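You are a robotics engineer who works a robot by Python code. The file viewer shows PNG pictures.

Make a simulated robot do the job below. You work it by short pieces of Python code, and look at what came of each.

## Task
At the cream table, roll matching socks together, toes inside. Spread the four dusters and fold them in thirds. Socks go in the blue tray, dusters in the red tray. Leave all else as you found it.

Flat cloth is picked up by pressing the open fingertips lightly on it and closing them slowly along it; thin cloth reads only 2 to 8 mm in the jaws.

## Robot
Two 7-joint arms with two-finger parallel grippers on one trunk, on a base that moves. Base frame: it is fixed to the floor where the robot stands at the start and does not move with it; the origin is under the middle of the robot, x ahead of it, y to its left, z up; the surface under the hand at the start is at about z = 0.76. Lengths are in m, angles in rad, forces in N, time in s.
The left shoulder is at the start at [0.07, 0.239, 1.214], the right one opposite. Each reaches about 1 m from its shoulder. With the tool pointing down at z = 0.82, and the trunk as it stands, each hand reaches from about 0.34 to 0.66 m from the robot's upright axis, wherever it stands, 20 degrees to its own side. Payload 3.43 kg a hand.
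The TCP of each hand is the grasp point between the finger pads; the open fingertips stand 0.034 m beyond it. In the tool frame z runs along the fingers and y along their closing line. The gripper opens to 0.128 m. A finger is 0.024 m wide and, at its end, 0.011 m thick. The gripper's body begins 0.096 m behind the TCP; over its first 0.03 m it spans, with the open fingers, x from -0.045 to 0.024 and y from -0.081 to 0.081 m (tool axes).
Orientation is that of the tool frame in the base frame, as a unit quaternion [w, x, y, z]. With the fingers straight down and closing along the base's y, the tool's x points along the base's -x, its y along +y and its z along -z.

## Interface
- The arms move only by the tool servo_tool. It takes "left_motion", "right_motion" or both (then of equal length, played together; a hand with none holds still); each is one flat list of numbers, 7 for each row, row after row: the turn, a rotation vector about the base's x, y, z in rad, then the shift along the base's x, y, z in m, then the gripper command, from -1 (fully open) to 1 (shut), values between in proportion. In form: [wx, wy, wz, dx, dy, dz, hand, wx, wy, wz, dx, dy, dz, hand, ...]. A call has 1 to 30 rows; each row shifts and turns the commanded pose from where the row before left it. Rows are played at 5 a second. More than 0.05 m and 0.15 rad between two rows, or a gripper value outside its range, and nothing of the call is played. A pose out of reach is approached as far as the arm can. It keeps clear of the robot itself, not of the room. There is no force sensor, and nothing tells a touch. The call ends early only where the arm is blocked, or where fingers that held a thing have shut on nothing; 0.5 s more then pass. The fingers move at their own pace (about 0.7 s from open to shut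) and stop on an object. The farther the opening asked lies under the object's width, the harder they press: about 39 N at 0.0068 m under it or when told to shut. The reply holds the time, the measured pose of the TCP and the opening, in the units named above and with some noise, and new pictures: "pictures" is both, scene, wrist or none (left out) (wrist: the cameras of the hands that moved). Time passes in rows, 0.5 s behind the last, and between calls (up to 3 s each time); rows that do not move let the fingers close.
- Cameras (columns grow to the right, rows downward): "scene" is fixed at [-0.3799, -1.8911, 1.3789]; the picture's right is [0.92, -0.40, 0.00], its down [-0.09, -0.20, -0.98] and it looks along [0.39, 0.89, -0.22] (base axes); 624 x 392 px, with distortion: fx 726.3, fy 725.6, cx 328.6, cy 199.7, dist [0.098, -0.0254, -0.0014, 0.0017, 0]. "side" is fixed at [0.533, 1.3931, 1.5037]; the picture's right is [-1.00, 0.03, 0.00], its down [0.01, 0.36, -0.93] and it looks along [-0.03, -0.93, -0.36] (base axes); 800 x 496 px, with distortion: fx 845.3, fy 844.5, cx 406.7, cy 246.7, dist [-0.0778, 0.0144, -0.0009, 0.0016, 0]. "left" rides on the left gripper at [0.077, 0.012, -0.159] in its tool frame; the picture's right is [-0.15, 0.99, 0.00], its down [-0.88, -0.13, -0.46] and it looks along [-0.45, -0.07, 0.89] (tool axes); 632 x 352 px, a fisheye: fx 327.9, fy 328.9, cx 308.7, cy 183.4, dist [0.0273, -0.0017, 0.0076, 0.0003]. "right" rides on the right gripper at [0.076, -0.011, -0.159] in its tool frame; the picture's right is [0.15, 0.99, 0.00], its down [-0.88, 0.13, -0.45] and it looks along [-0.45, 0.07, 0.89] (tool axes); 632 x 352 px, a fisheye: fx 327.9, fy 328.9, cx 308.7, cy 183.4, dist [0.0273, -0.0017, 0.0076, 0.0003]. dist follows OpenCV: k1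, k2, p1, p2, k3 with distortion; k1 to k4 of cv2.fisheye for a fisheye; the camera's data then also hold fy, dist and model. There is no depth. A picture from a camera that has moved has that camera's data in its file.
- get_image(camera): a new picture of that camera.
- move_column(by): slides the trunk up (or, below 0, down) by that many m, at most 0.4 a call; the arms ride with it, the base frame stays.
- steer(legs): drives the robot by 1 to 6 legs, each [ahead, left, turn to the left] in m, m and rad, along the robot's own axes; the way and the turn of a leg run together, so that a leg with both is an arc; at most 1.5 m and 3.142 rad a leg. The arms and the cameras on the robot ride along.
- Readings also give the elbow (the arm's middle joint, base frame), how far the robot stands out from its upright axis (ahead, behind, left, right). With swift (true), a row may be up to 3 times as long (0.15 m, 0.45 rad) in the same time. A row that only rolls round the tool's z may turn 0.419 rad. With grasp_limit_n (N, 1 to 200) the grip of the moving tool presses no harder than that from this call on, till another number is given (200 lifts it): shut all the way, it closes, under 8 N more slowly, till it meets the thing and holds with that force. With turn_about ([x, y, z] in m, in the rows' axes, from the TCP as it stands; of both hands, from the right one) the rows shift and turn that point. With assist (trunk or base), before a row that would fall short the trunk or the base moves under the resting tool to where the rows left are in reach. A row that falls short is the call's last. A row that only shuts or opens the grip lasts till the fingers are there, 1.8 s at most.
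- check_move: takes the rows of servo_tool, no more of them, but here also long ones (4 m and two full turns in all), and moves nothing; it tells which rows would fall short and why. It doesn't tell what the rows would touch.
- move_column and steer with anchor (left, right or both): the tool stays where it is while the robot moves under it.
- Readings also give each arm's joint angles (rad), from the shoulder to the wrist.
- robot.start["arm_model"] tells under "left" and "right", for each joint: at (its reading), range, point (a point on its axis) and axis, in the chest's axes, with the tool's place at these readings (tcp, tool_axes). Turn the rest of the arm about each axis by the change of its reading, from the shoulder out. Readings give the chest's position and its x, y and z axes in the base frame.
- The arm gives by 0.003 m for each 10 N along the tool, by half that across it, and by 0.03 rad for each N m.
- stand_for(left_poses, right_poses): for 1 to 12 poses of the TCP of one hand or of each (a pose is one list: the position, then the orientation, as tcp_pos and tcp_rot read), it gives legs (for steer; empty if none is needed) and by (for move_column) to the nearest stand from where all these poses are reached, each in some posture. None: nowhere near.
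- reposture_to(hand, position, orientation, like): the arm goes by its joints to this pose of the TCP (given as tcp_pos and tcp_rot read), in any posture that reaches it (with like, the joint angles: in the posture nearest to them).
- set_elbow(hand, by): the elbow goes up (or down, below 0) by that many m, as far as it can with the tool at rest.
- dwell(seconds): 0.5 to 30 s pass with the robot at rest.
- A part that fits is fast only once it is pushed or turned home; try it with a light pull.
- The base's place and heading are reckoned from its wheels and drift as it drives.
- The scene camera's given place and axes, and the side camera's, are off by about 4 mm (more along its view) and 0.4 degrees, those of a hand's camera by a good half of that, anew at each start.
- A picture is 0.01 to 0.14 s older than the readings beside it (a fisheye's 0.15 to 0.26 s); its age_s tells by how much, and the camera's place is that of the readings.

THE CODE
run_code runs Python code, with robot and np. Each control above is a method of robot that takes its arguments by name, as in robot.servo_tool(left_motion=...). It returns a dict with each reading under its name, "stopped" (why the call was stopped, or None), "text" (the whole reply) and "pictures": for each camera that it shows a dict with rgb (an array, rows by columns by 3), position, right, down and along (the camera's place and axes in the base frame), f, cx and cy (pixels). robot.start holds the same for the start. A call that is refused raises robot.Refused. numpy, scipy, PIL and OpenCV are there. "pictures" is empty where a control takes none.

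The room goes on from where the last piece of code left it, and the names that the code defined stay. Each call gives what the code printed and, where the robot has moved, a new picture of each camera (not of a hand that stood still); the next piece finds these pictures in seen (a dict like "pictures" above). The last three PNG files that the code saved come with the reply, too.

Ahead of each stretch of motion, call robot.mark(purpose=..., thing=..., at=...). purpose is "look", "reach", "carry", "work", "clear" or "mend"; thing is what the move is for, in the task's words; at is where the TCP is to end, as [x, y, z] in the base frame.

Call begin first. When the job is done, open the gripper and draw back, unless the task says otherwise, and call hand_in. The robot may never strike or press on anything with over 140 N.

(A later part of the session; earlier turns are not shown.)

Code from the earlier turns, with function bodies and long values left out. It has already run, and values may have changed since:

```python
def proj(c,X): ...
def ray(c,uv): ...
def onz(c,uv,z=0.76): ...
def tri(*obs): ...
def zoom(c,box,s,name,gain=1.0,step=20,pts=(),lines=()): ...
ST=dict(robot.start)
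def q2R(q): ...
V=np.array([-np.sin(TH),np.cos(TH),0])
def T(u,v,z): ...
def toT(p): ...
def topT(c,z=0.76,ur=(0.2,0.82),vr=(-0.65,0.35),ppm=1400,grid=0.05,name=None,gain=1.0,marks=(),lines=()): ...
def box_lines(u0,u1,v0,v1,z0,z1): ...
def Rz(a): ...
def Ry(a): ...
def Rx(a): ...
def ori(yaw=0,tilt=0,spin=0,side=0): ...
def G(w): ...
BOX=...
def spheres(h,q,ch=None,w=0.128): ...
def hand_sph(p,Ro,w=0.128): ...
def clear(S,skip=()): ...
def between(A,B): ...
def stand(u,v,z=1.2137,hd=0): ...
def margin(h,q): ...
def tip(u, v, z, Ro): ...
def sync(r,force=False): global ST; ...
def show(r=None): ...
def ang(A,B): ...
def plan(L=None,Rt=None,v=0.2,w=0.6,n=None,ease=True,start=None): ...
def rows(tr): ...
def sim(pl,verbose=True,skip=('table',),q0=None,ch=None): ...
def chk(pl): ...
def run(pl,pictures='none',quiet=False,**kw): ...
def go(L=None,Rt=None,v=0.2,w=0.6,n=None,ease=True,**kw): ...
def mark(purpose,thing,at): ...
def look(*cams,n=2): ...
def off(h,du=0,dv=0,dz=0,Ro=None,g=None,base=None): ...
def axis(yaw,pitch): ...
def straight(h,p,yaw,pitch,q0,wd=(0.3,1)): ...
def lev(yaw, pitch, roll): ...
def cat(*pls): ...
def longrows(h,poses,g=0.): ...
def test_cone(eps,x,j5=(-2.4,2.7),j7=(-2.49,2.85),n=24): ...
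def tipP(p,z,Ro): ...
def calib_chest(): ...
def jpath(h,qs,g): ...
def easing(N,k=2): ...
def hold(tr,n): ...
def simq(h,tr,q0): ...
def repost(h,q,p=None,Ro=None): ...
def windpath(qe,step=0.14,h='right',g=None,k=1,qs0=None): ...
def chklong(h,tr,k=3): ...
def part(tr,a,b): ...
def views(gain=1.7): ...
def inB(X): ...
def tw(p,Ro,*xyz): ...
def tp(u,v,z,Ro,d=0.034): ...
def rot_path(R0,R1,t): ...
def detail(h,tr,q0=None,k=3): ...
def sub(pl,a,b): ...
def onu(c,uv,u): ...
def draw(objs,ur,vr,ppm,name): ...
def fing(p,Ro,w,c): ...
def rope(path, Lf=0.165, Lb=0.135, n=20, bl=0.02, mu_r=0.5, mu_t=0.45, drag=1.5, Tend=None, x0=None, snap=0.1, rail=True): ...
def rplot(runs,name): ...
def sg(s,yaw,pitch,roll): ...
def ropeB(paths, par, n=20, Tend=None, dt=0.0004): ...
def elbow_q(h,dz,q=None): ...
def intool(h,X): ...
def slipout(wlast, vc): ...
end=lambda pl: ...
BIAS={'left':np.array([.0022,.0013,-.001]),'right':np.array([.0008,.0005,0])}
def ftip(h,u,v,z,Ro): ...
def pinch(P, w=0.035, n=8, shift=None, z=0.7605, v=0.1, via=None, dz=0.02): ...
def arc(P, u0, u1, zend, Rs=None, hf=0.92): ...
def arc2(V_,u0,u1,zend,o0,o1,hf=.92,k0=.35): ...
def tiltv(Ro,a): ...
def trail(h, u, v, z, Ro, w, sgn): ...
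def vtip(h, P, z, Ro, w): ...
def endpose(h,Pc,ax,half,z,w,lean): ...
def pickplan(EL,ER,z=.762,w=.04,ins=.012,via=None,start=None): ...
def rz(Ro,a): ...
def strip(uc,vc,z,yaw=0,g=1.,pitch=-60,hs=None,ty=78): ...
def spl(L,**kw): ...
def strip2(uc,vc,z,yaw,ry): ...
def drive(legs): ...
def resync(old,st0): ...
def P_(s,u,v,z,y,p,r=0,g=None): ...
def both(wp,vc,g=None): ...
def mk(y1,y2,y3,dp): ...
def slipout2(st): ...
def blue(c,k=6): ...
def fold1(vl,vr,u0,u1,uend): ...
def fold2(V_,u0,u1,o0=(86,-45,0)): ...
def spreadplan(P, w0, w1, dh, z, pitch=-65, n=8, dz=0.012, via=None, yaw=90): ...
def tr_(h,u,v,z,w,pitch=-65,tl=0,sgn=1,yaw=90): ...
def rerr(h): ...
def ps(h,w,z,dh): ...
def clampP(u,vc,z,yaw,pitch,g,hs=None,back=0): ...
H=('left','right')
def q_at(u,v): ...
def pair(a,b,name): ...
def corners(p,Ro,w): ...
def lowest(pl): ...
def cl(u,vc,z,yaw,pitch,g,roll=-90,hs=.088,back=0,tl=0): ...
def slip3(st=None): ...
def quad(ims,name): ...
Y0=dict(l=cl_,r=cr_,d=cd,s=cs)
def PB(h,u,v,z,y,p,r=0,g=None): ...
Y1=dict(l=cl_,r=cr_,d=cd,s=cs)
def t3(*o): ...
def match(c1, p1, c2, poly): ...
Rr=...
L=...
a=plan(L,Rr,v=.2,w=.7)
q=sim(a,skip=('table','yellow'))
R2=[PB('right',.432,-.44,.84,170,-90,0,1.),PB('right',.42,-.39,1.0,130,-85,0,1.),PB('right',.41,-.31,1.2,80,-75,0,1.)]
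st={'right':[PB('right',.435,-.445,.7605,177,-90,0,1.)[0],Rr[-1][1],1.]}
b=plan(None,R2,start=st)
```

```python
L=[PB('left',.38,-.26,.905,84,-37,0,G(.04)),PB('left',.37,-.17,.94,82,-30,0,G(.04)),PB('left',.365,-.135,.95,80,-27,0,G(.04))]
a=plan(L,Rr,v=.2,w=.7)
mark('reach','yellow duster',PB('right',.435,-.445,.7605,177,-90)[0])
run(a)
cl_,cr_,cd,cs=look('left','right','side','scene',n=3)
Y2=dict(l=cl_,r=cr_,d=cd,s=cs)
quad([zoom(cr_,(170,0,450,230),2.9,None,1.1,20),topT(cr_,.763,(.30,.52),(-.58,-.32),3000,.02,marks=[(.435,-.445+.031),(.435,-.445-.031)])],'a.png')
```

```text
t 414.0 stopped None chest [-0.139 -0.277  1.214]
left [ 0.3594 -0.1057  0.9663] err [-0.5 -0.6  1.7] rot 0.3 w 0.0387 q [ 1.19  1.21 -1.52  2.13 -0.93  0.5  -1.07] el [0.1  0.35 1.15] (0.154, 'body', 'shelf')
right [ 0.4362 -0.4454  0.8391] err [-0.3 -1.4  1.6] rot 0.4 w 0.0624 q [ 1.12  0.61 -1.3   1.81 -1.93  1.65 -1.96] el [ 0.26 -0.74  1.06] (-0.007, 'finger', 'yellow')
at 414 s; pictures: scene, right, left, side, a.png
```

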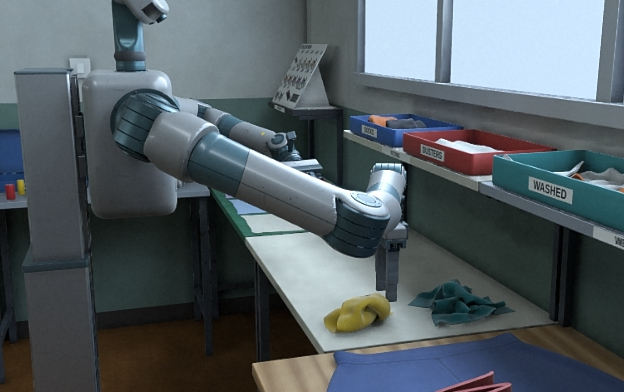

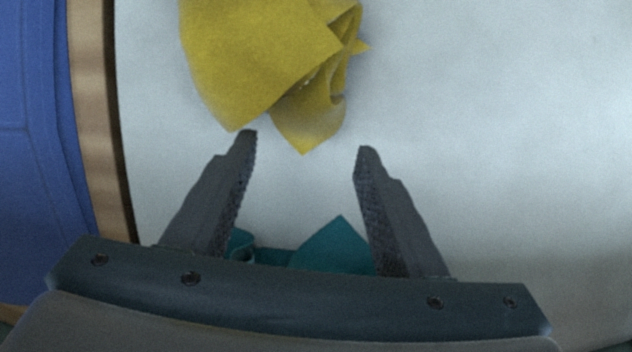

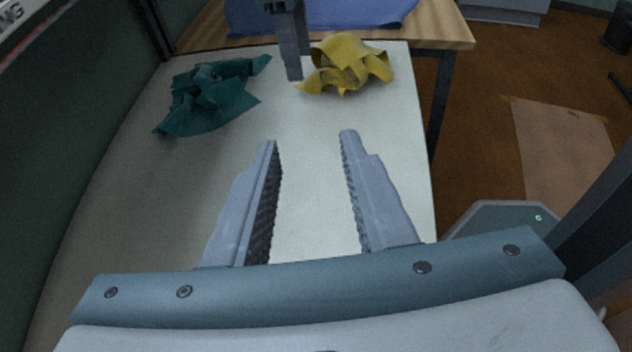

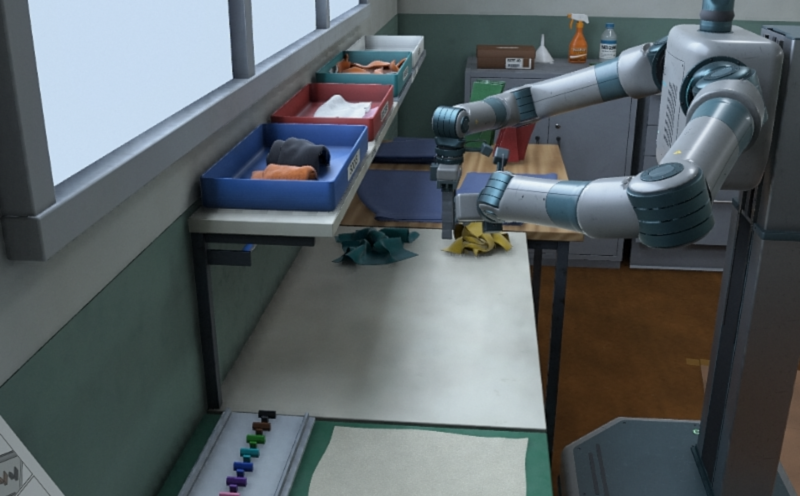

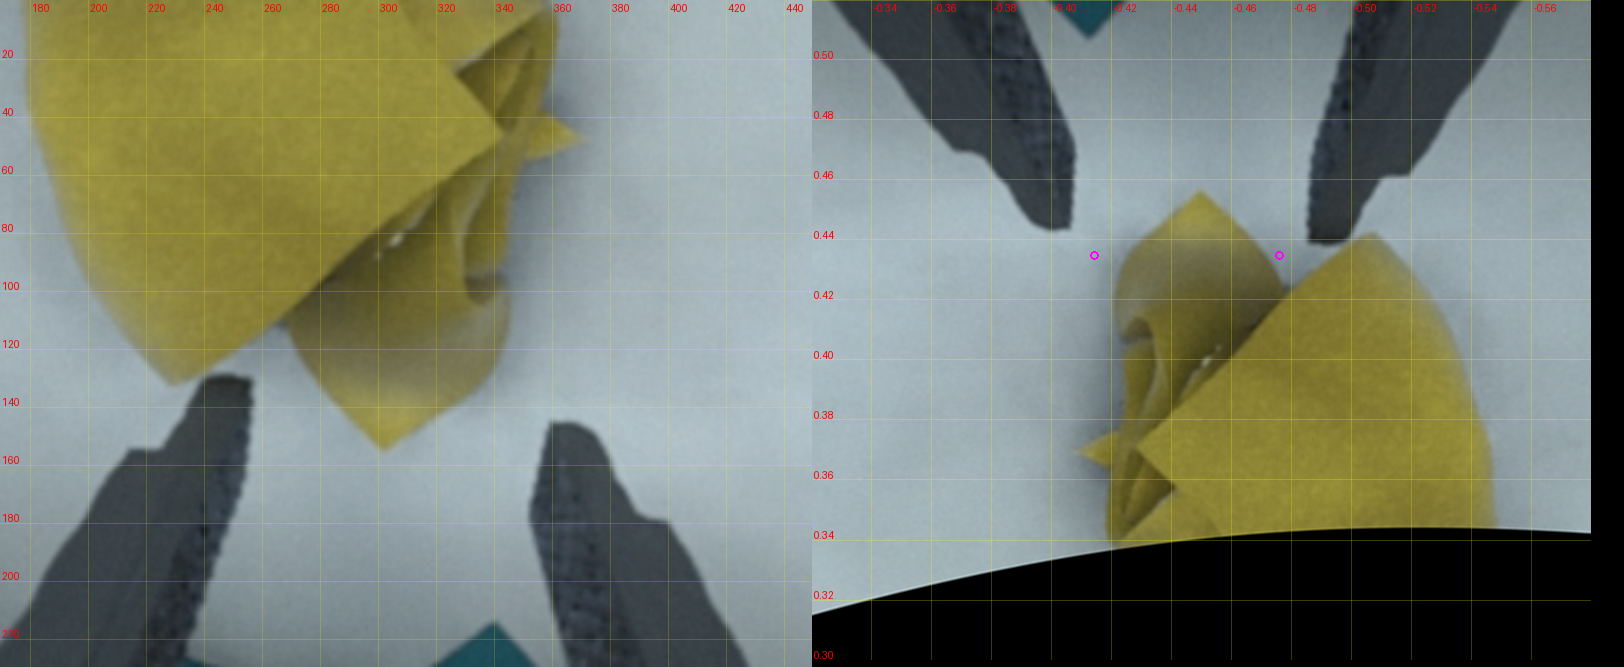

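```python
BIAS['left']=(0.0003,0.0007,-0.0016);BIAS['right']=(0.0005,0.0013,-0.0016)
Ro=sg(-1,177,-90,0)
b=plan(None,[(ftip('right',.437,-.447,.7603,Ro),Ro,G(.062))],v=.08)
c=plan(None,[(end(b)['right'][0],Ro,1.)],n=9,ease=False,start=end(b));c={h:hold(t,11) for h,t in c.items()}
run(cat(b,c))
cl_,cr_=look('left','right')
quad([zoom(cr_,(170,0,450,230),2.9,None,1.1,0),zoom(cl_,(250,10,410,130),5,None,1.1,0)],'a.png')
```

```text
t 419.1 stopped None chest [-0.139 -0.277  1.214]
left [ 0.3598 -0.1057  0.9656] err [-0.2 -0.7  1. ] rot 0.3 w 0.0387 q [ 1.19  1.21 -1.52  2.12 -0.93  0.5  -1.07] el [0.1  0.35 1.15] (0.153, 'body', 'shelf')
right [ 0.4368 -0.4472  0.7952] err [-0.7 -1.5  2.5] rot 0.5 w 0.0026 q [ 1.06  0.6  -1.33  1.76 -1.99  1.58 -1.99] el [ 0.25 -0.74  1.04] (-0.014, 'finger', 'yellow')
at 419 s; pictures: scene, right, side, a.png
```

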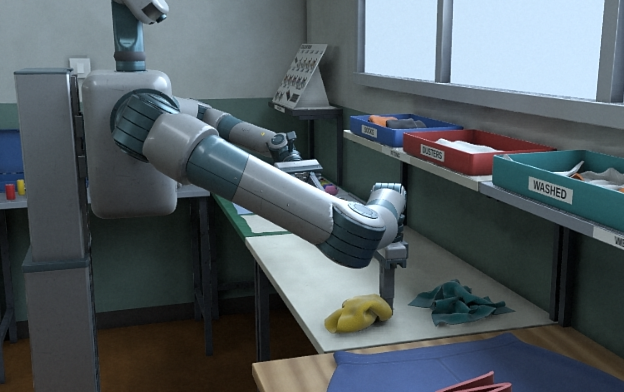

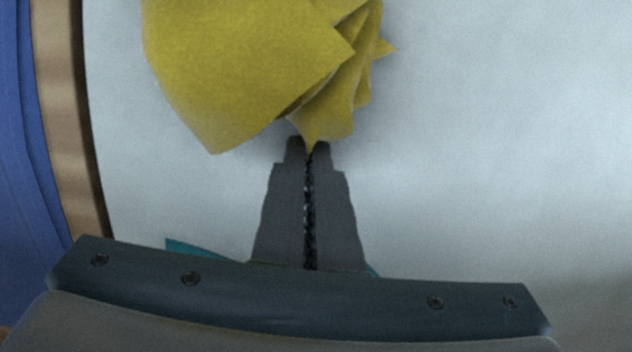

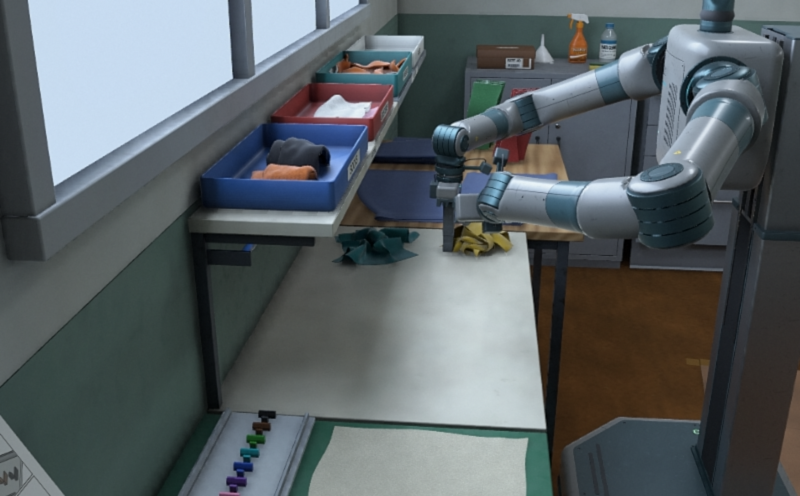

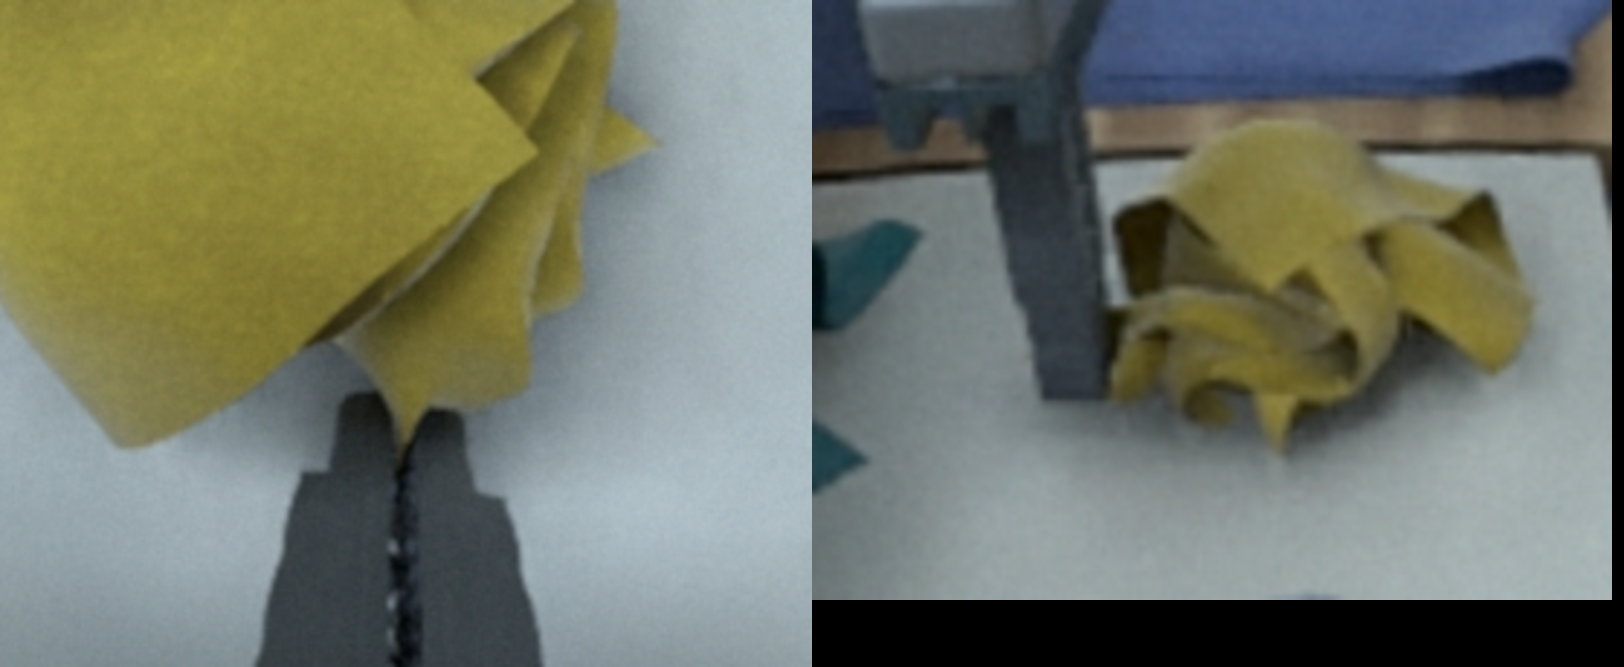

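```python
R2=[PB('right',.432,-.442,.84,170,-90,0,1.),PB('right',.42,-.39,1.0,135,-86,0,1.),PB('right',.40,-.30,1.18,90,-76,0,1.)]
b=plan(None,R2,v=.17);sim(b,skip=('table','yellow'));chk(b)
mark('work','yellow duster',R2[-1][0])
run(b)
del BOX['yellow']
```

```text
rows 16 worst {'right': (0.049, 'finger', 'tealD', 1)} between (0.253, 'finger', 'body', 3) {'right': array([ 1.61,  0.34, -0.97,  1.74, -1.38,  1.92, -0.1 ])}
every row is in reach
t 422.9 stopped None chest [-0.139 -0.277  1.214]
left [ 0.3599 -0.1055  0.9655] err [-0.  -0.5  0.9] rot 0.3 w 0.0387 q [ 1.22  1.21 -1.55  2.12 -0.92  0.49 -1.08] el [0.1  0.35 1.15] (0.153, 'body', 'shelf')
right [ 0.4005 -0.3084  1.213 ] err [ 0.  -1.5  1.6] rot 0.2 w 0.0026 q [ 1.78  0.42 -1.22  1.75 -1.25  1.71 -0.14] el [ 0.32 -0.67  1.31] (0.173, 'finger', 'rF')
at 423 s; pictures: scene, right, side
```

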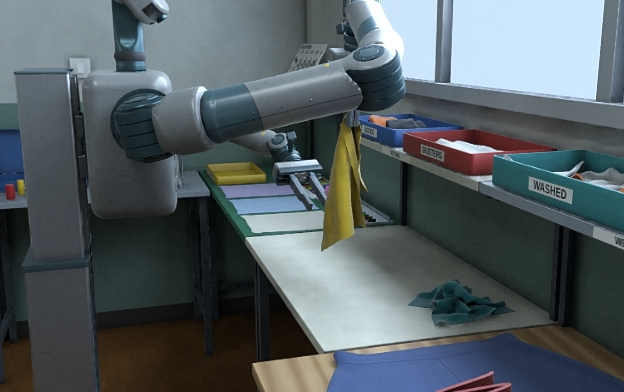

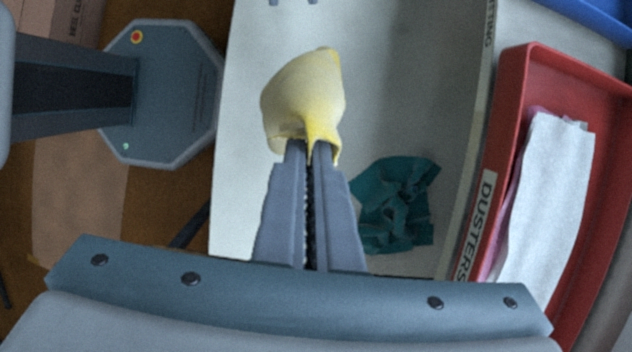

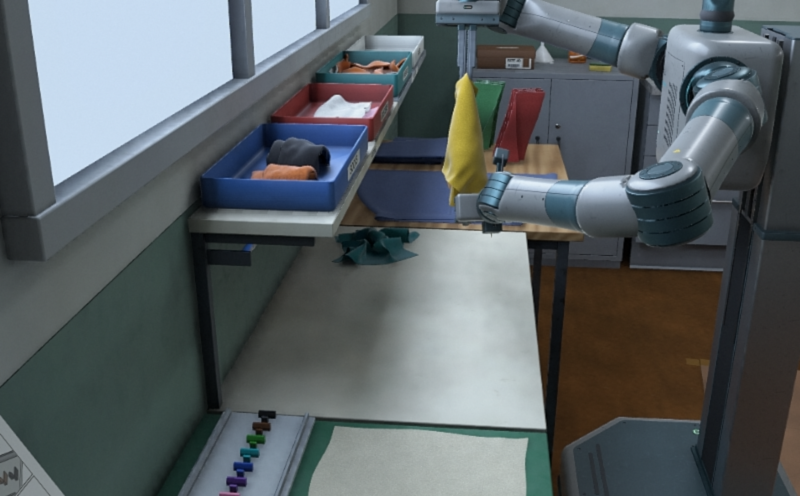

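```python
cl_,cr_,cd,cs=look('left','right','side','scene',n=3)
Y3=dict(l=cl_,r=cr_,d=cd,s=cs)
quad([zoom(cd,(390,70,550,290),4.5,None,1.2,20),zoom(cs,(280,90,440,310),4.5,None,1.2,20)],'a.png')
quad([zoom(cl_,(150,0,480,200),2.5,None,1.2,20),zoom(cr_,(150,0,480,260),2.5,None,1.2,20)],'b.png')
```

```text
at 425 s; pictures: a.png, b.png
```

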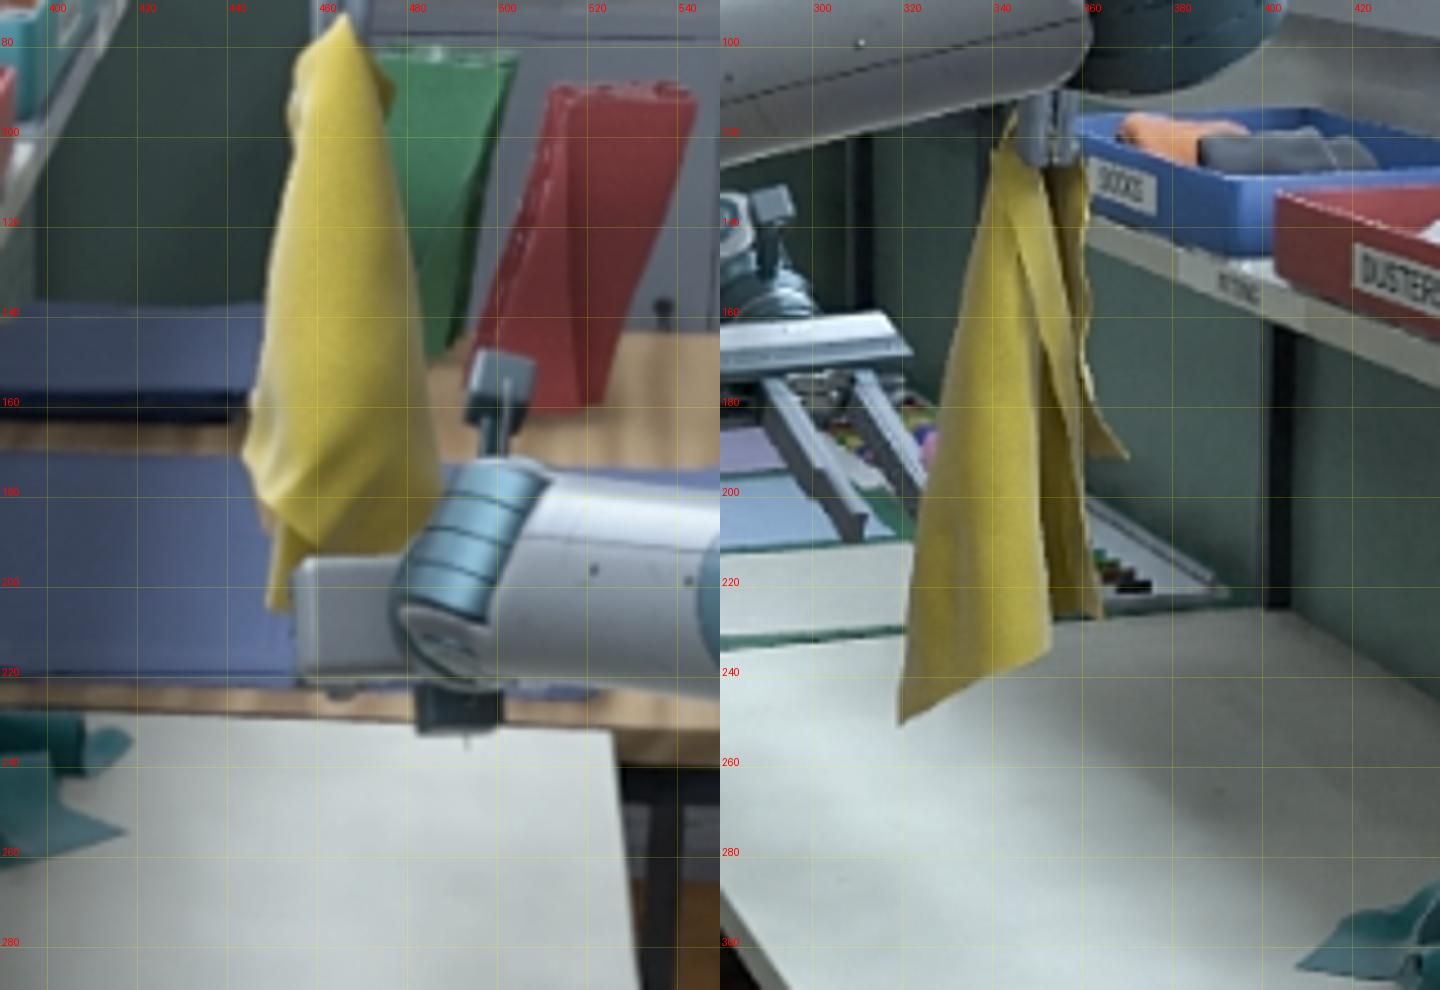

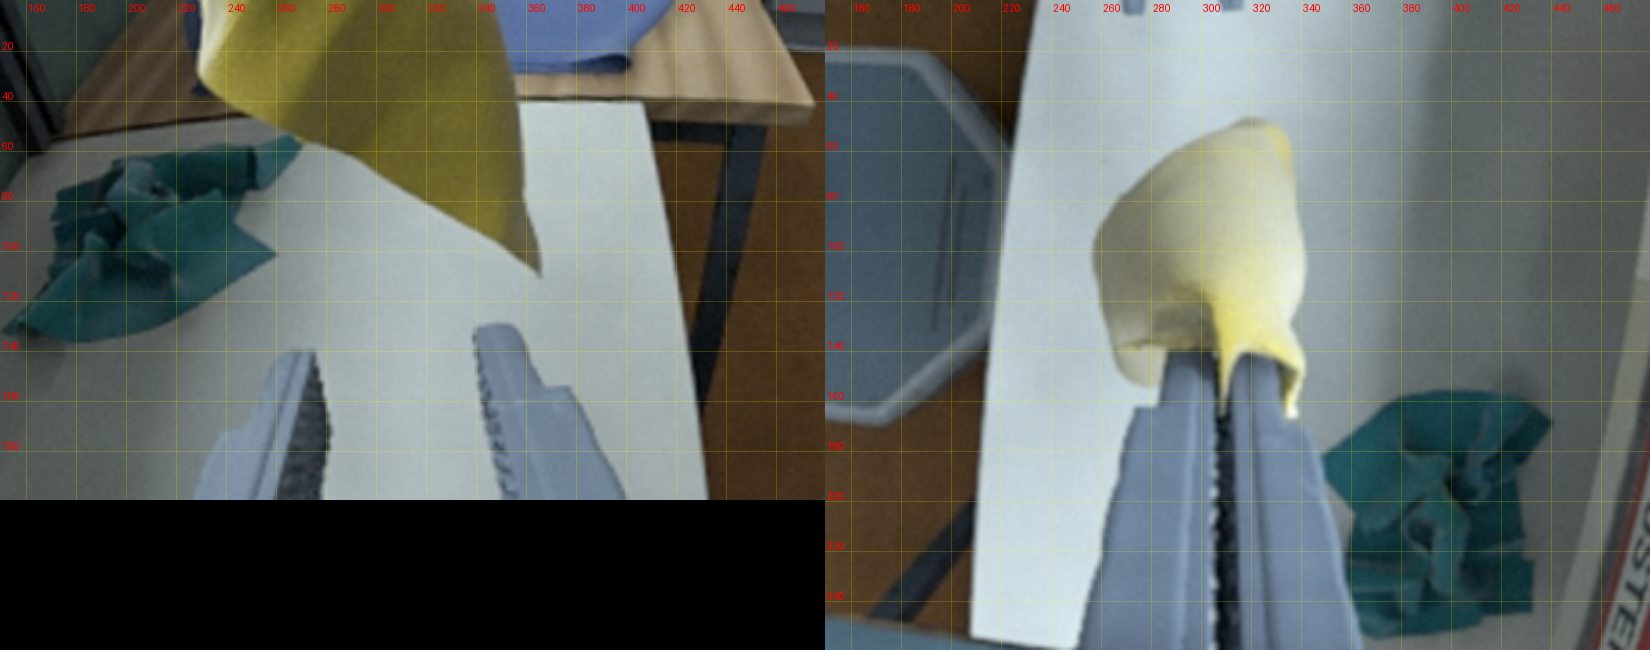

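```python
tipR=np.array(ST['right_tcp_pos'])+q2R(ST['right_tcp_rot'])[:,2]*.034
for nm,px,Ls in(('Q',(370,191),(.215,.225,.235)),('P',(364,227),(.30,.31)),('D',(319,250),(.38,))):
    v_=ray(cs,px);p0=np.array(cs['position']);t0=(tipR-p0)@v_
    print(nm,[(toT(p0+v_*(t0+d)).round(3).tolist(),round(float(np.linalg.norm(p0+v_*(t0+d)-tipR)),3),proj(cd,p0+v_*(t0+d)).round(0).tolist()) for d in(-.03,0,.03,.06)])
Rr=[PB('right',.38,-.30,1.25,90,-66,40,1.),PB('right',.365,-.30,1.30,90,-56,80,1.)]
L=[PB('left',.37,-.125,.985,85,0,0,G(.05)),PB('left',.375,-.125,1.02,88,24,0,G(.05))]
a=plan(L,Rr,v=.15,w=.6);q=sim(a);chk(a);detail('left',a['left']);detail('right',a['right']);
```

```text
Q [([0.418, -0.371, 1.034], 0.164, [456.0, 148.0]), ([0.428, -0.344, 1.028], 0.161, [451.0, 154.0]), ([0.438, -0.316, 1.021], 0.164, [445.0, 160.0]), ([0.447, -0.289, 1.015], 0.172, [440.0, 166.0])]
P [([0.396, -0.394, 0.955], 0.244, [465.0, 180.0]), ([0.406, -0.367, 0.947], 0.242, [460.0, 187.0]), ([0.415, -0.339, 0.94], 0.244, [455.0, 193.0]), ([0.425, -0.312, 0.932], 0.249, [450.0, 200.0])]
D [([0.291, -0.386, 0.906], 0.307, [511.0, 203.0]), ([0.298, -0.359, 0.898], 0.306, [507.0, 210.0]), ([0.306, -0.331, 0.889], 0.307, [504.0, 218.0]), ([0.314, -0.303, 0.881], 0.312, [500.0, 225.0])]
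rows 13 worst {'left': (0.083, 'wrist', 'table', 13), 'right': (0.172, 'finger', 'rF', 1)} between (0.302, 'cam', 'finger', 1) {'left': array([ 0.56,  0.95, -0.96,  1.7 ,  0.06,  1.07, -2.08]), 'right': array([ 1.7 ,  0.46, -0.83,  1.76, -1.17,  1.72, -1.46])}
every row is in reach
0 [ 1.22  1.21 -1.55  2.12 -0.92  0.49 -1.08] el [0.1  0.35 1.15] (0.192, 'fore', 'shelf') (0.153, 'body', 'shelf')
3 [ 0.96  1.2  -1.32  2.01 -0.54  0.6  -1.51] el [0.09 0.35 1.11] (0.18, 'fore', 'shelf') (0.148, 'body', 'shelf')
6 [ 0.75  1.14 -1.14  1.89 -0.25  0.76 -1.83] el [0.08 0.34 1.07] (0.173, 'fore', 'table') (0.148, 'body', 'shelf')
9 [ 0.64  1.06 -1.04  1.8  -0.08  0.91 -1.98] el [0.08 0.32 1.03] (0.132, 'fore', 'table') (0.124, 'wrist', 'table')
12 [ 0.56  0.97 -0.97  1.71  0.04  1.05 -2.07] el [0.09 0.3  1.  ] (0.096, 'fore', 'table') (0.088, 'wrist', 'table')
13 [ 0.56  0.95 -0.96  1.7   0.06  1.07 -2.08] el [0.09 0.29 0.99] (0.091, 'fore', 'table') (0.083, 'wrist', 'table')
0 [ 1.78  0.42 -1.22  1.75 -1.25  1.71 -0.14] el [ 0.32 -0.67  1.31] (0.202, 'elbow', 'teal') (0.194, 'body', 'rF')
3 [ 1.78  0.44 -1.14  1.76 -1.23  1.71 -0.43] el [ 0.31 -0.67  1.31] (0.203, 'elbow', 'teal') (0.219, 'body', 'rF')
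6 [ 1.76  0.45 -1.04  1.75 -1.2   1.72 -0.76] el [ 0.31 -0.68  1.31] (0.202, 'elbow', 'teal') (0.256, 'body', 'rF')
9 [ 1.74  0.46 -0.94  1.76 -1.19  1.72 -1.08] el [ 0.31 -0.68  1.3 ] (0.2, 'elbow', 'teal') (0.292, 'body', 'rF')
12 [ 1.71  0.46 -0.85  1.77 -1.18  1.72 -1.41] el [ 0.31 -0.69  1.29] (0.195, 'elbow', 'teal') (0.292, 'body', 'rF')
13 [ 1.7   0.46 -0.83  1.76 -1.17  1.72 -1.46] el [ 0.31 -0.69  1.29] (0.193, 'elbow', 'teal') (0.291, 'body', 'rF')
at 425 s; pictures: scene, side
```

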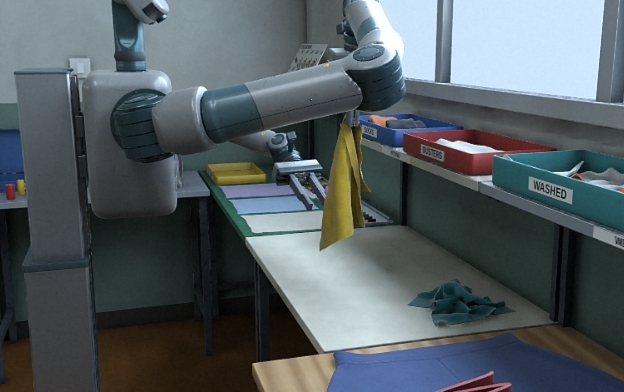

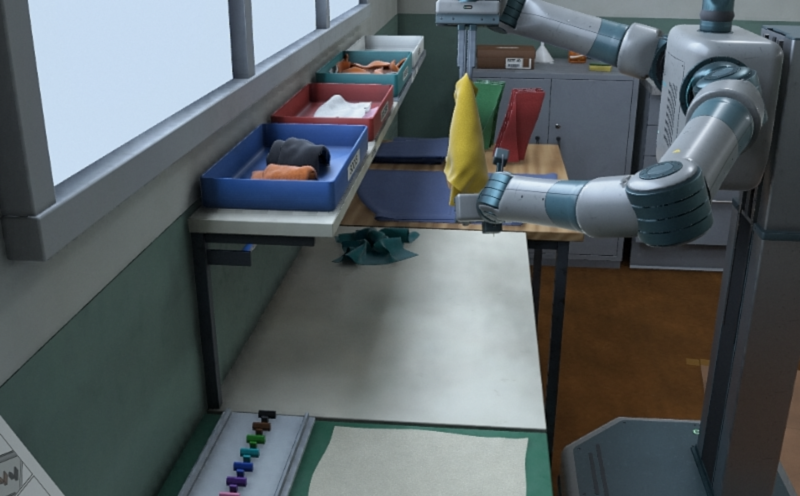

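```python
Rr=[PB('right',.38,-.30,1.22,90,-66,42,1.),PB('right',.365,-.30,1.25,90,-56,85,1.)]
L=[PB('left',.37,-.135,.99,85,0,0,G(.05)),PB('left',.378,-.15,1.035,88,26,0,G(.05))]
a=plan(L,Rr,v=.15,w=.55);q=sim(a)
mark('reach','yellow duster',L[-1][0]+T(0,-.1,.05))
run(a)
```

```text
rows 15 worst {'left': (0.089, 'wrist', 'table', 15), 'right': (0.171, 'finger', 'rF', 1)} between (0.299, 'cam', 'finger', 1) {'left': array([ 0.55,  0.9 , -0.94,  1.73,  0.05,  1.02, -2.07]), 'right': array([ 1.61,  0.5 , -0.86,  1.86, -1.22,  1.66, -1.55])}
t 428.4 stopped None chest [-0.139 -0.277  1.214]
left [ 0.3772 -0.1191  1.0197] err [-0.  -0.4  1.2] rot 0.4 w 0.0507 q [ 0.55  0.92 -0.94  1.75  0.06  1.01 -2.08] el [0.09 0.28 0.98] (0.144, 'body', 'shelf')
right [ 0.3655 -0.3192  1.2781] err [ 0.  -1.5  1.5] rot 0.2 w 0.0026 q [ 1.62  0.5  -0.86  1.87 -1.21  1.66 -1.54] el [ 0.31 -0.7   1.26] (0.184, 'elbow', 'teal')
at 429 s; pictures: scene, right, left, side
```

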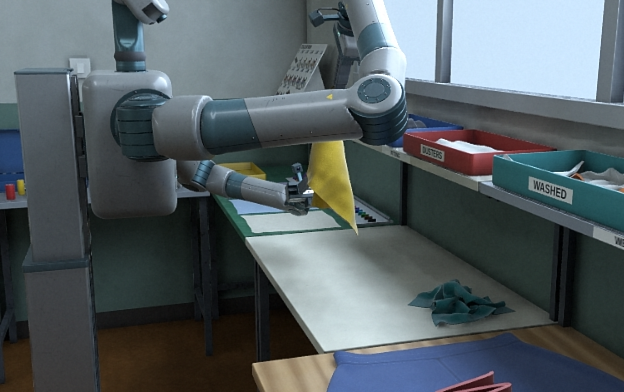

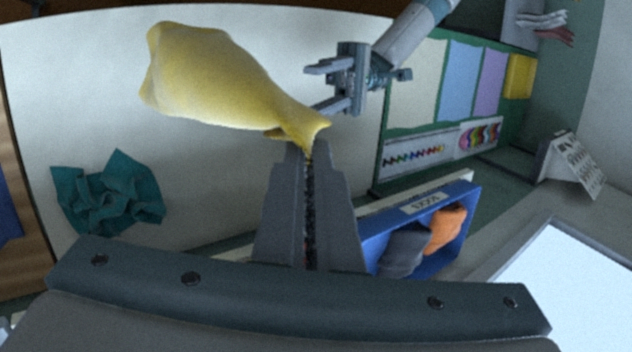

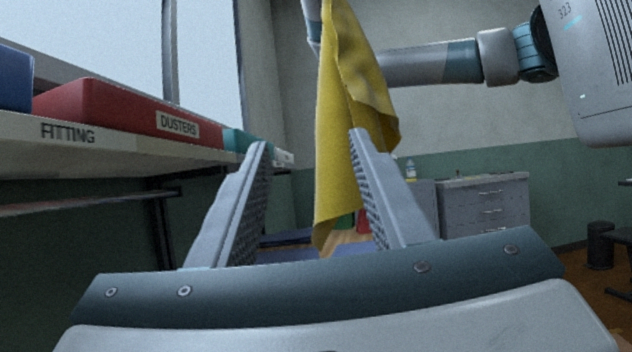

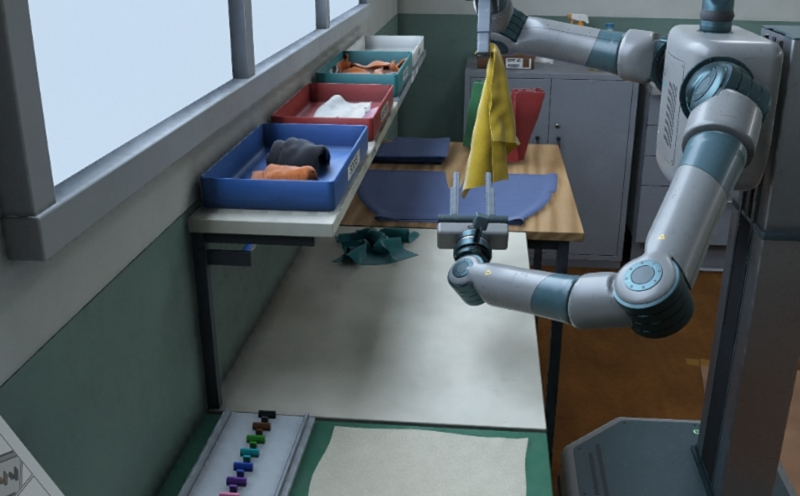

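```python
cl_,cr_,cd,cs=look('left','right','side','scene',n=3)
Y4=dict(l=cl_,r=cr_,d=cd,s=cs)
quad([zoom(cd,(400,20,560,240),4.5,None,1.2,20),zoom(cs,(260,50,420,270),4.5,None,1.2,20)],'a.png')
quad([zoom(cl_,(150,0,480,260),2.5,None,1.2,20),zoom(cr_,(150,0,480,260),2.5,None,1.2,20)],'b.png')
```

```text
at 434 s; pictures: a.png, b.png
```

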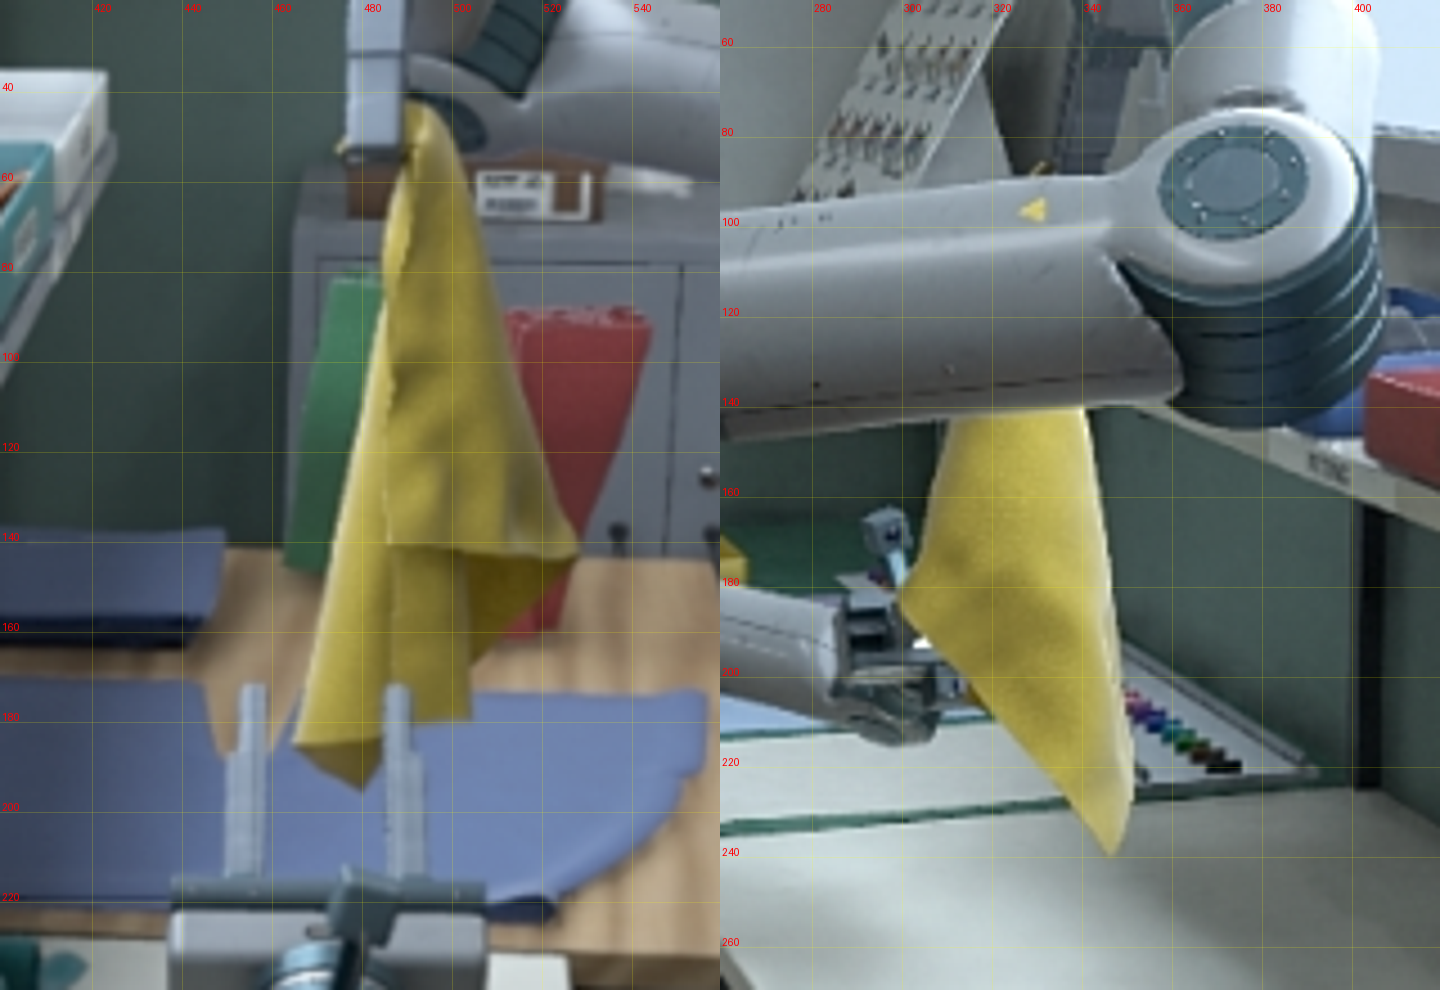

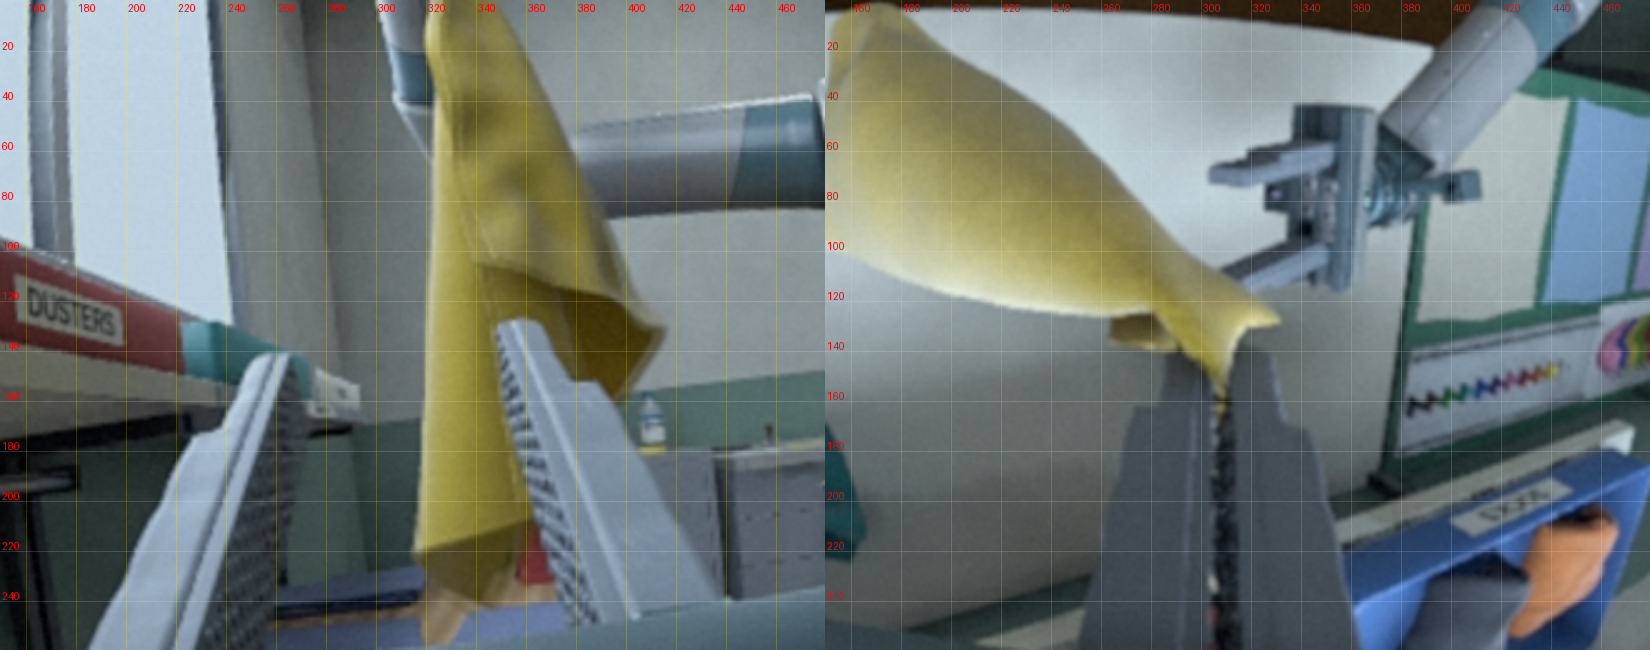

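```python
cl_,cr_,cd,cs=look('left','right','side','scene',n=4)
Y4=dict(l=cl_,r=cr_,d=cd,s=cs)
quad([zoom(cd,(460,100,540,200),9,None,1.2,5),zoom(cl_,(305,60,425,210),6,None,1.2,10)],'a.png')
zoom(cr_,(230,90,350,170),8,'b.png',1.2,10);
```

```text
at 434 s; pictures: a.png, b.png
```

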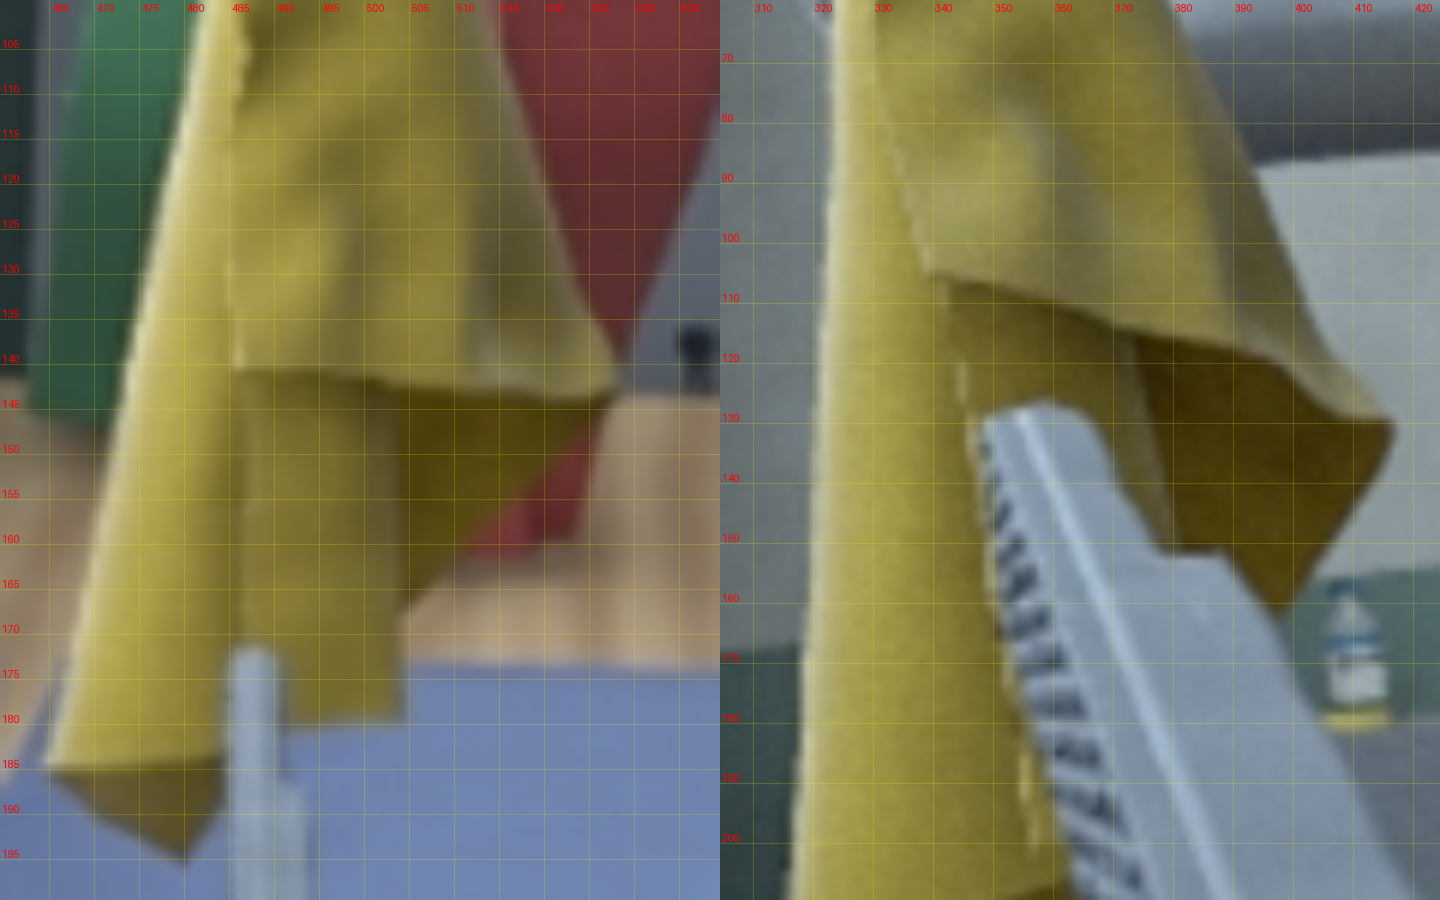

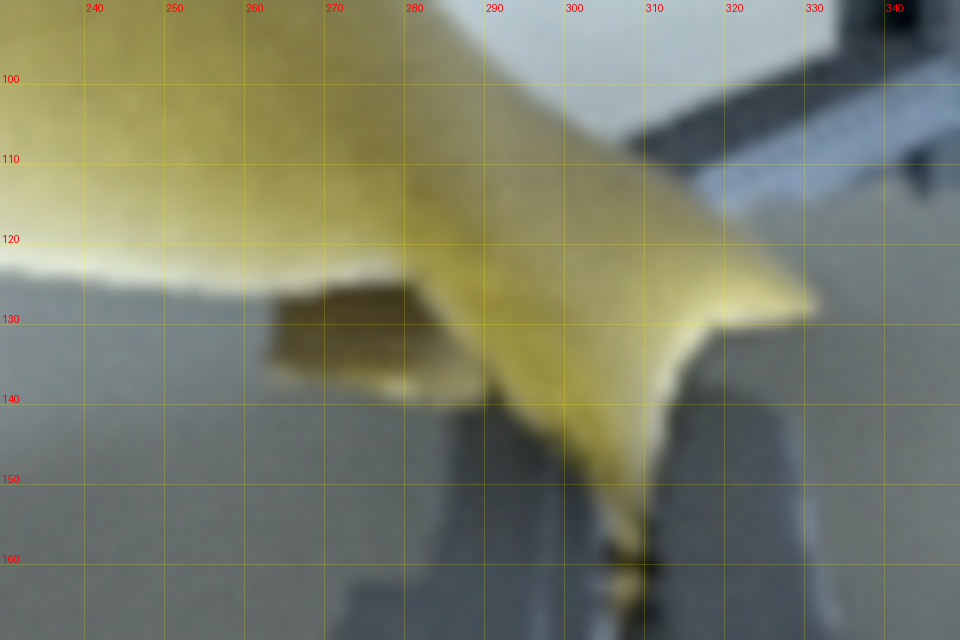

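```python
print('Q l,d',t3((cl_,(338.5,105)),(cd,(485.7,140.5))))
print('Q l,r',t3((cl_,(338.5,105)),(cr_,(262.5,135.5))))
print('mid l,d',t3((cl_,(370,113)),(cd,(502.5,142))))
print('mid2 l,d',t3((cl_,(396,119)),(cd,(519,143.5))))
print('fold l,d,s',t3((cl_,(416.5,130.5)),(cd,(528.3,142.5)),(cs,(299,183))))
print('fold l,s',t3((cl_,(416.5,130.5)),(cs,(299,183))))
print('P d,s',t3((cd,(504.5,179.5)),(cs,(316,205))))
print('D l,d,s',t3((cl_,(321,256)),(cd,(480,196)),(cs,(346.5,240))))
print('low fold l,d',t3((cl_,(315.5,220)),(cd,(464.7,184.7))))
for h in H:
    p=np.array(ST[h+'_tcp_pos']);Ro=q2R(ST[h+'_tcp_rot']);w_=ST[h+'_gripper_width']
    print(h,[proj(cd,p+Ro@[.012,s*(w_/2+.0055),.034]).round(1) for s in(-1,1)])
for d in(-.33,-.31,-.29,-.27,-.25):
    v_=ray(cl_,(338.5,105));p0=np.array(cl_['position']);X=p0+v_*(d-p0@V)/(v_@V);print(toT(X).round(3),proj(cd,X).round(1),proj(cr_,X).round(1))
```

```text
Q l,d (array([ 0.3529, -0.2489,  1.0834]), [0.0007, 0.0007])
Q l,r (array([ 0.3791, -0.2645,  1.098 ]), [0.028, 0.028])
mid l,d (array([ 0.32  , -0.2729,  1.0757]), [0.0026, 0.0026])
mid2 l,d (array([ 0.2872, -0.2968,  1.0688]), [0.0053, 0.0053])
fold l,d,s (array([ 0.2592, -0.3412,  1.0582]), [0.0024, 0.0016, 0.0036])
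fold l,s (array([ 0.2468, -0.3878,  1.0652]), [0.0019, 0.0019])
P d,s (array([ 0.31  , -0.2904,  0.9893]), [0.0004, 0.0004])
D l,d,s (array([ 0.3753, -0.3517,  0.9212]), [0.0222, 0.0174, 0.0101])
low fold l,d (array([ 0.394 , -0.3009,  0.9719]), [0.0001, 0.0001])
left [array([455.4, 171.9]), array([487.1, 172.2])]
right [array([488.1,  56. ]), array([487.6,  53. ])]
[ 0.352 -0.33   1.101] [486.4 123.3] [196.6  92.1]
[ 0.352 -0.31   1.096] [486.  127.4] [214.8  89.5]
[ 0.353 -0.29   1.092] [485.7 131.6] [232.   87.2]
[ 0.353 -0.27   1.088] [485.4 135.8] [248.   85.2]
[ 0.354 -0.25   1.084] [485.1 140.2] [263.   83.5]
at 434 s; pictures: none, as the robot has not moved
```

```python
def PBk(h,u,v,z,y,p,r,g,back=0):
    x=PB(h,u,v,z,y,p,r,g);return (x[0]-x[1][:,2]*back,x[1],g)
C=(.3415,-.263,1.103)
for yw in(72,80):
    L=[PBk('left',*C,yw+4,36,-60,G(.047),.085),PBk('left',*C,yw,42,-90,G(.045),.045)]
    a=plan(L,None,v=.12,w=.7);q=sim(a)
    b=plan([PBk('left',*C,yw,42,-90,G(.045))],None,v=.06,start=end(a));q=sim(b,q0=q);chk(cat(a,b))
    detail('left',cat(a,b)['left'],k=4)
```

```text
rows 12 worst {'left': (0.063, 'wrist', 'table', 10)} between (0.232, 'finger', 'finger', 12) {'left': array([ 0.51,  0.8 , -1.15,  2.01,  0.61,  0.82, -1.35])}
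rows 5 worst {'left': (0.068, 'wrist', 'table', 1)} between (0.188, 'finger', 'finger', 5) {'left': array([ 0.54,  0.73, -1.12,  2.05,  0.66,  0.7 , -1.38])}
every row is in reach
0 [ 0.55  0.92 -0.94  1.75  0.06  1.01 -2.08] el [0.09 0.28 0.98] (0.101, 'fore', 'table') (0.093, 'wrist', 'table')
4 [ 0.49  0.92 -1.01  1.88  0.24  0.95 -1.86] el [0.08 0.29 0.97] (0.079, 'fore', 'table') (0.071, 'wrist', 'table')
8 [ 0.46  0.9  -1.08  2.    0.46  0.83 -1.61] el [0.07 0.28 0.96] (0.074, 'fore', 'table') (0.066, 'wrist', 'table')
12 [ 0.51  0.8  -1.15  2.01  0.61  0.82 -1.35] el [0.1  0.25 0.94] (0.073, 'fore', 'table') (0.065, 'wrist', 'table')
16 [ 0.54  0.74 -1.13  2.05  0.65  0.72 -1.38] el [0.11 0.23 0.93] (0.097, 'fore', 'table') (0.091, 'wrist', 'table')
17 [ 0.54  0.73 -1.12  2.05  0.66  0.7  -1.38] el [0.12 0.22 0.93] (0.099, 'fore', 'table') (0.095, 'wrist', 'table')
rows 12 worst {'left': (0.063, 'wrist', 'table', 10)} between (0.232, 'finger', 'finger', 12) {'left': array([ 0.61,  0.8 , -1.23,  1.93,  0.54,  0.92, -1.16])}
rows 5 worst {'left': (0.068, 'wrist', 'table', 1)} between (0.188, 'finger', 'finger', 5) {'left': array([ 0.65,  0.74, -1.21,  1.98,  0.58,  0.8 , -1.19])}
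every row is in reach
0 [ 0.55  0.92 -0.94  1.75  0.06  1.01 -2.08] el [0.09 0.28 0.98] (0.101, 'fore', 'table') (0.093, 'wrist', 'table')
4 [ 0.55  0.91 -1.05  1.82  0.2   1.01 -1.78] el [0.09 0.28 0.98] (0.082, 'fore', 'table') (0.074, 'wrist', 'table')
8 [ 0.58  0.89 -1.16  1.9   0.38  0.95 -1.44] el [0.1  0.27 0.97] (0.074, 'fore', 'table') (0.066, 'wrist', 'table')
12 [ 0.61  0.8  -1.23  1.93  0.54  0.92 -1.16] el [0.12 0.25 0.96] (0.073, 'fore', 'table') (0.065, 'wrist', 'table')
16 [ 0.64  0.75 -1.21  1.98  0.57  0.81 -1.19] el [0.14 0.23 0.95] (0.099, 'fore', 'table') (0.091, 'wrist', 'table')
17 [ 0.65  0.74 -1.21  1.98  0.58  0.8  -1.19] el [0.14 0.23 0.95] (0.103, 'fore', 'table') (0.095, 'wrist', 'table')
at 434 s; pictures: scene, side
```

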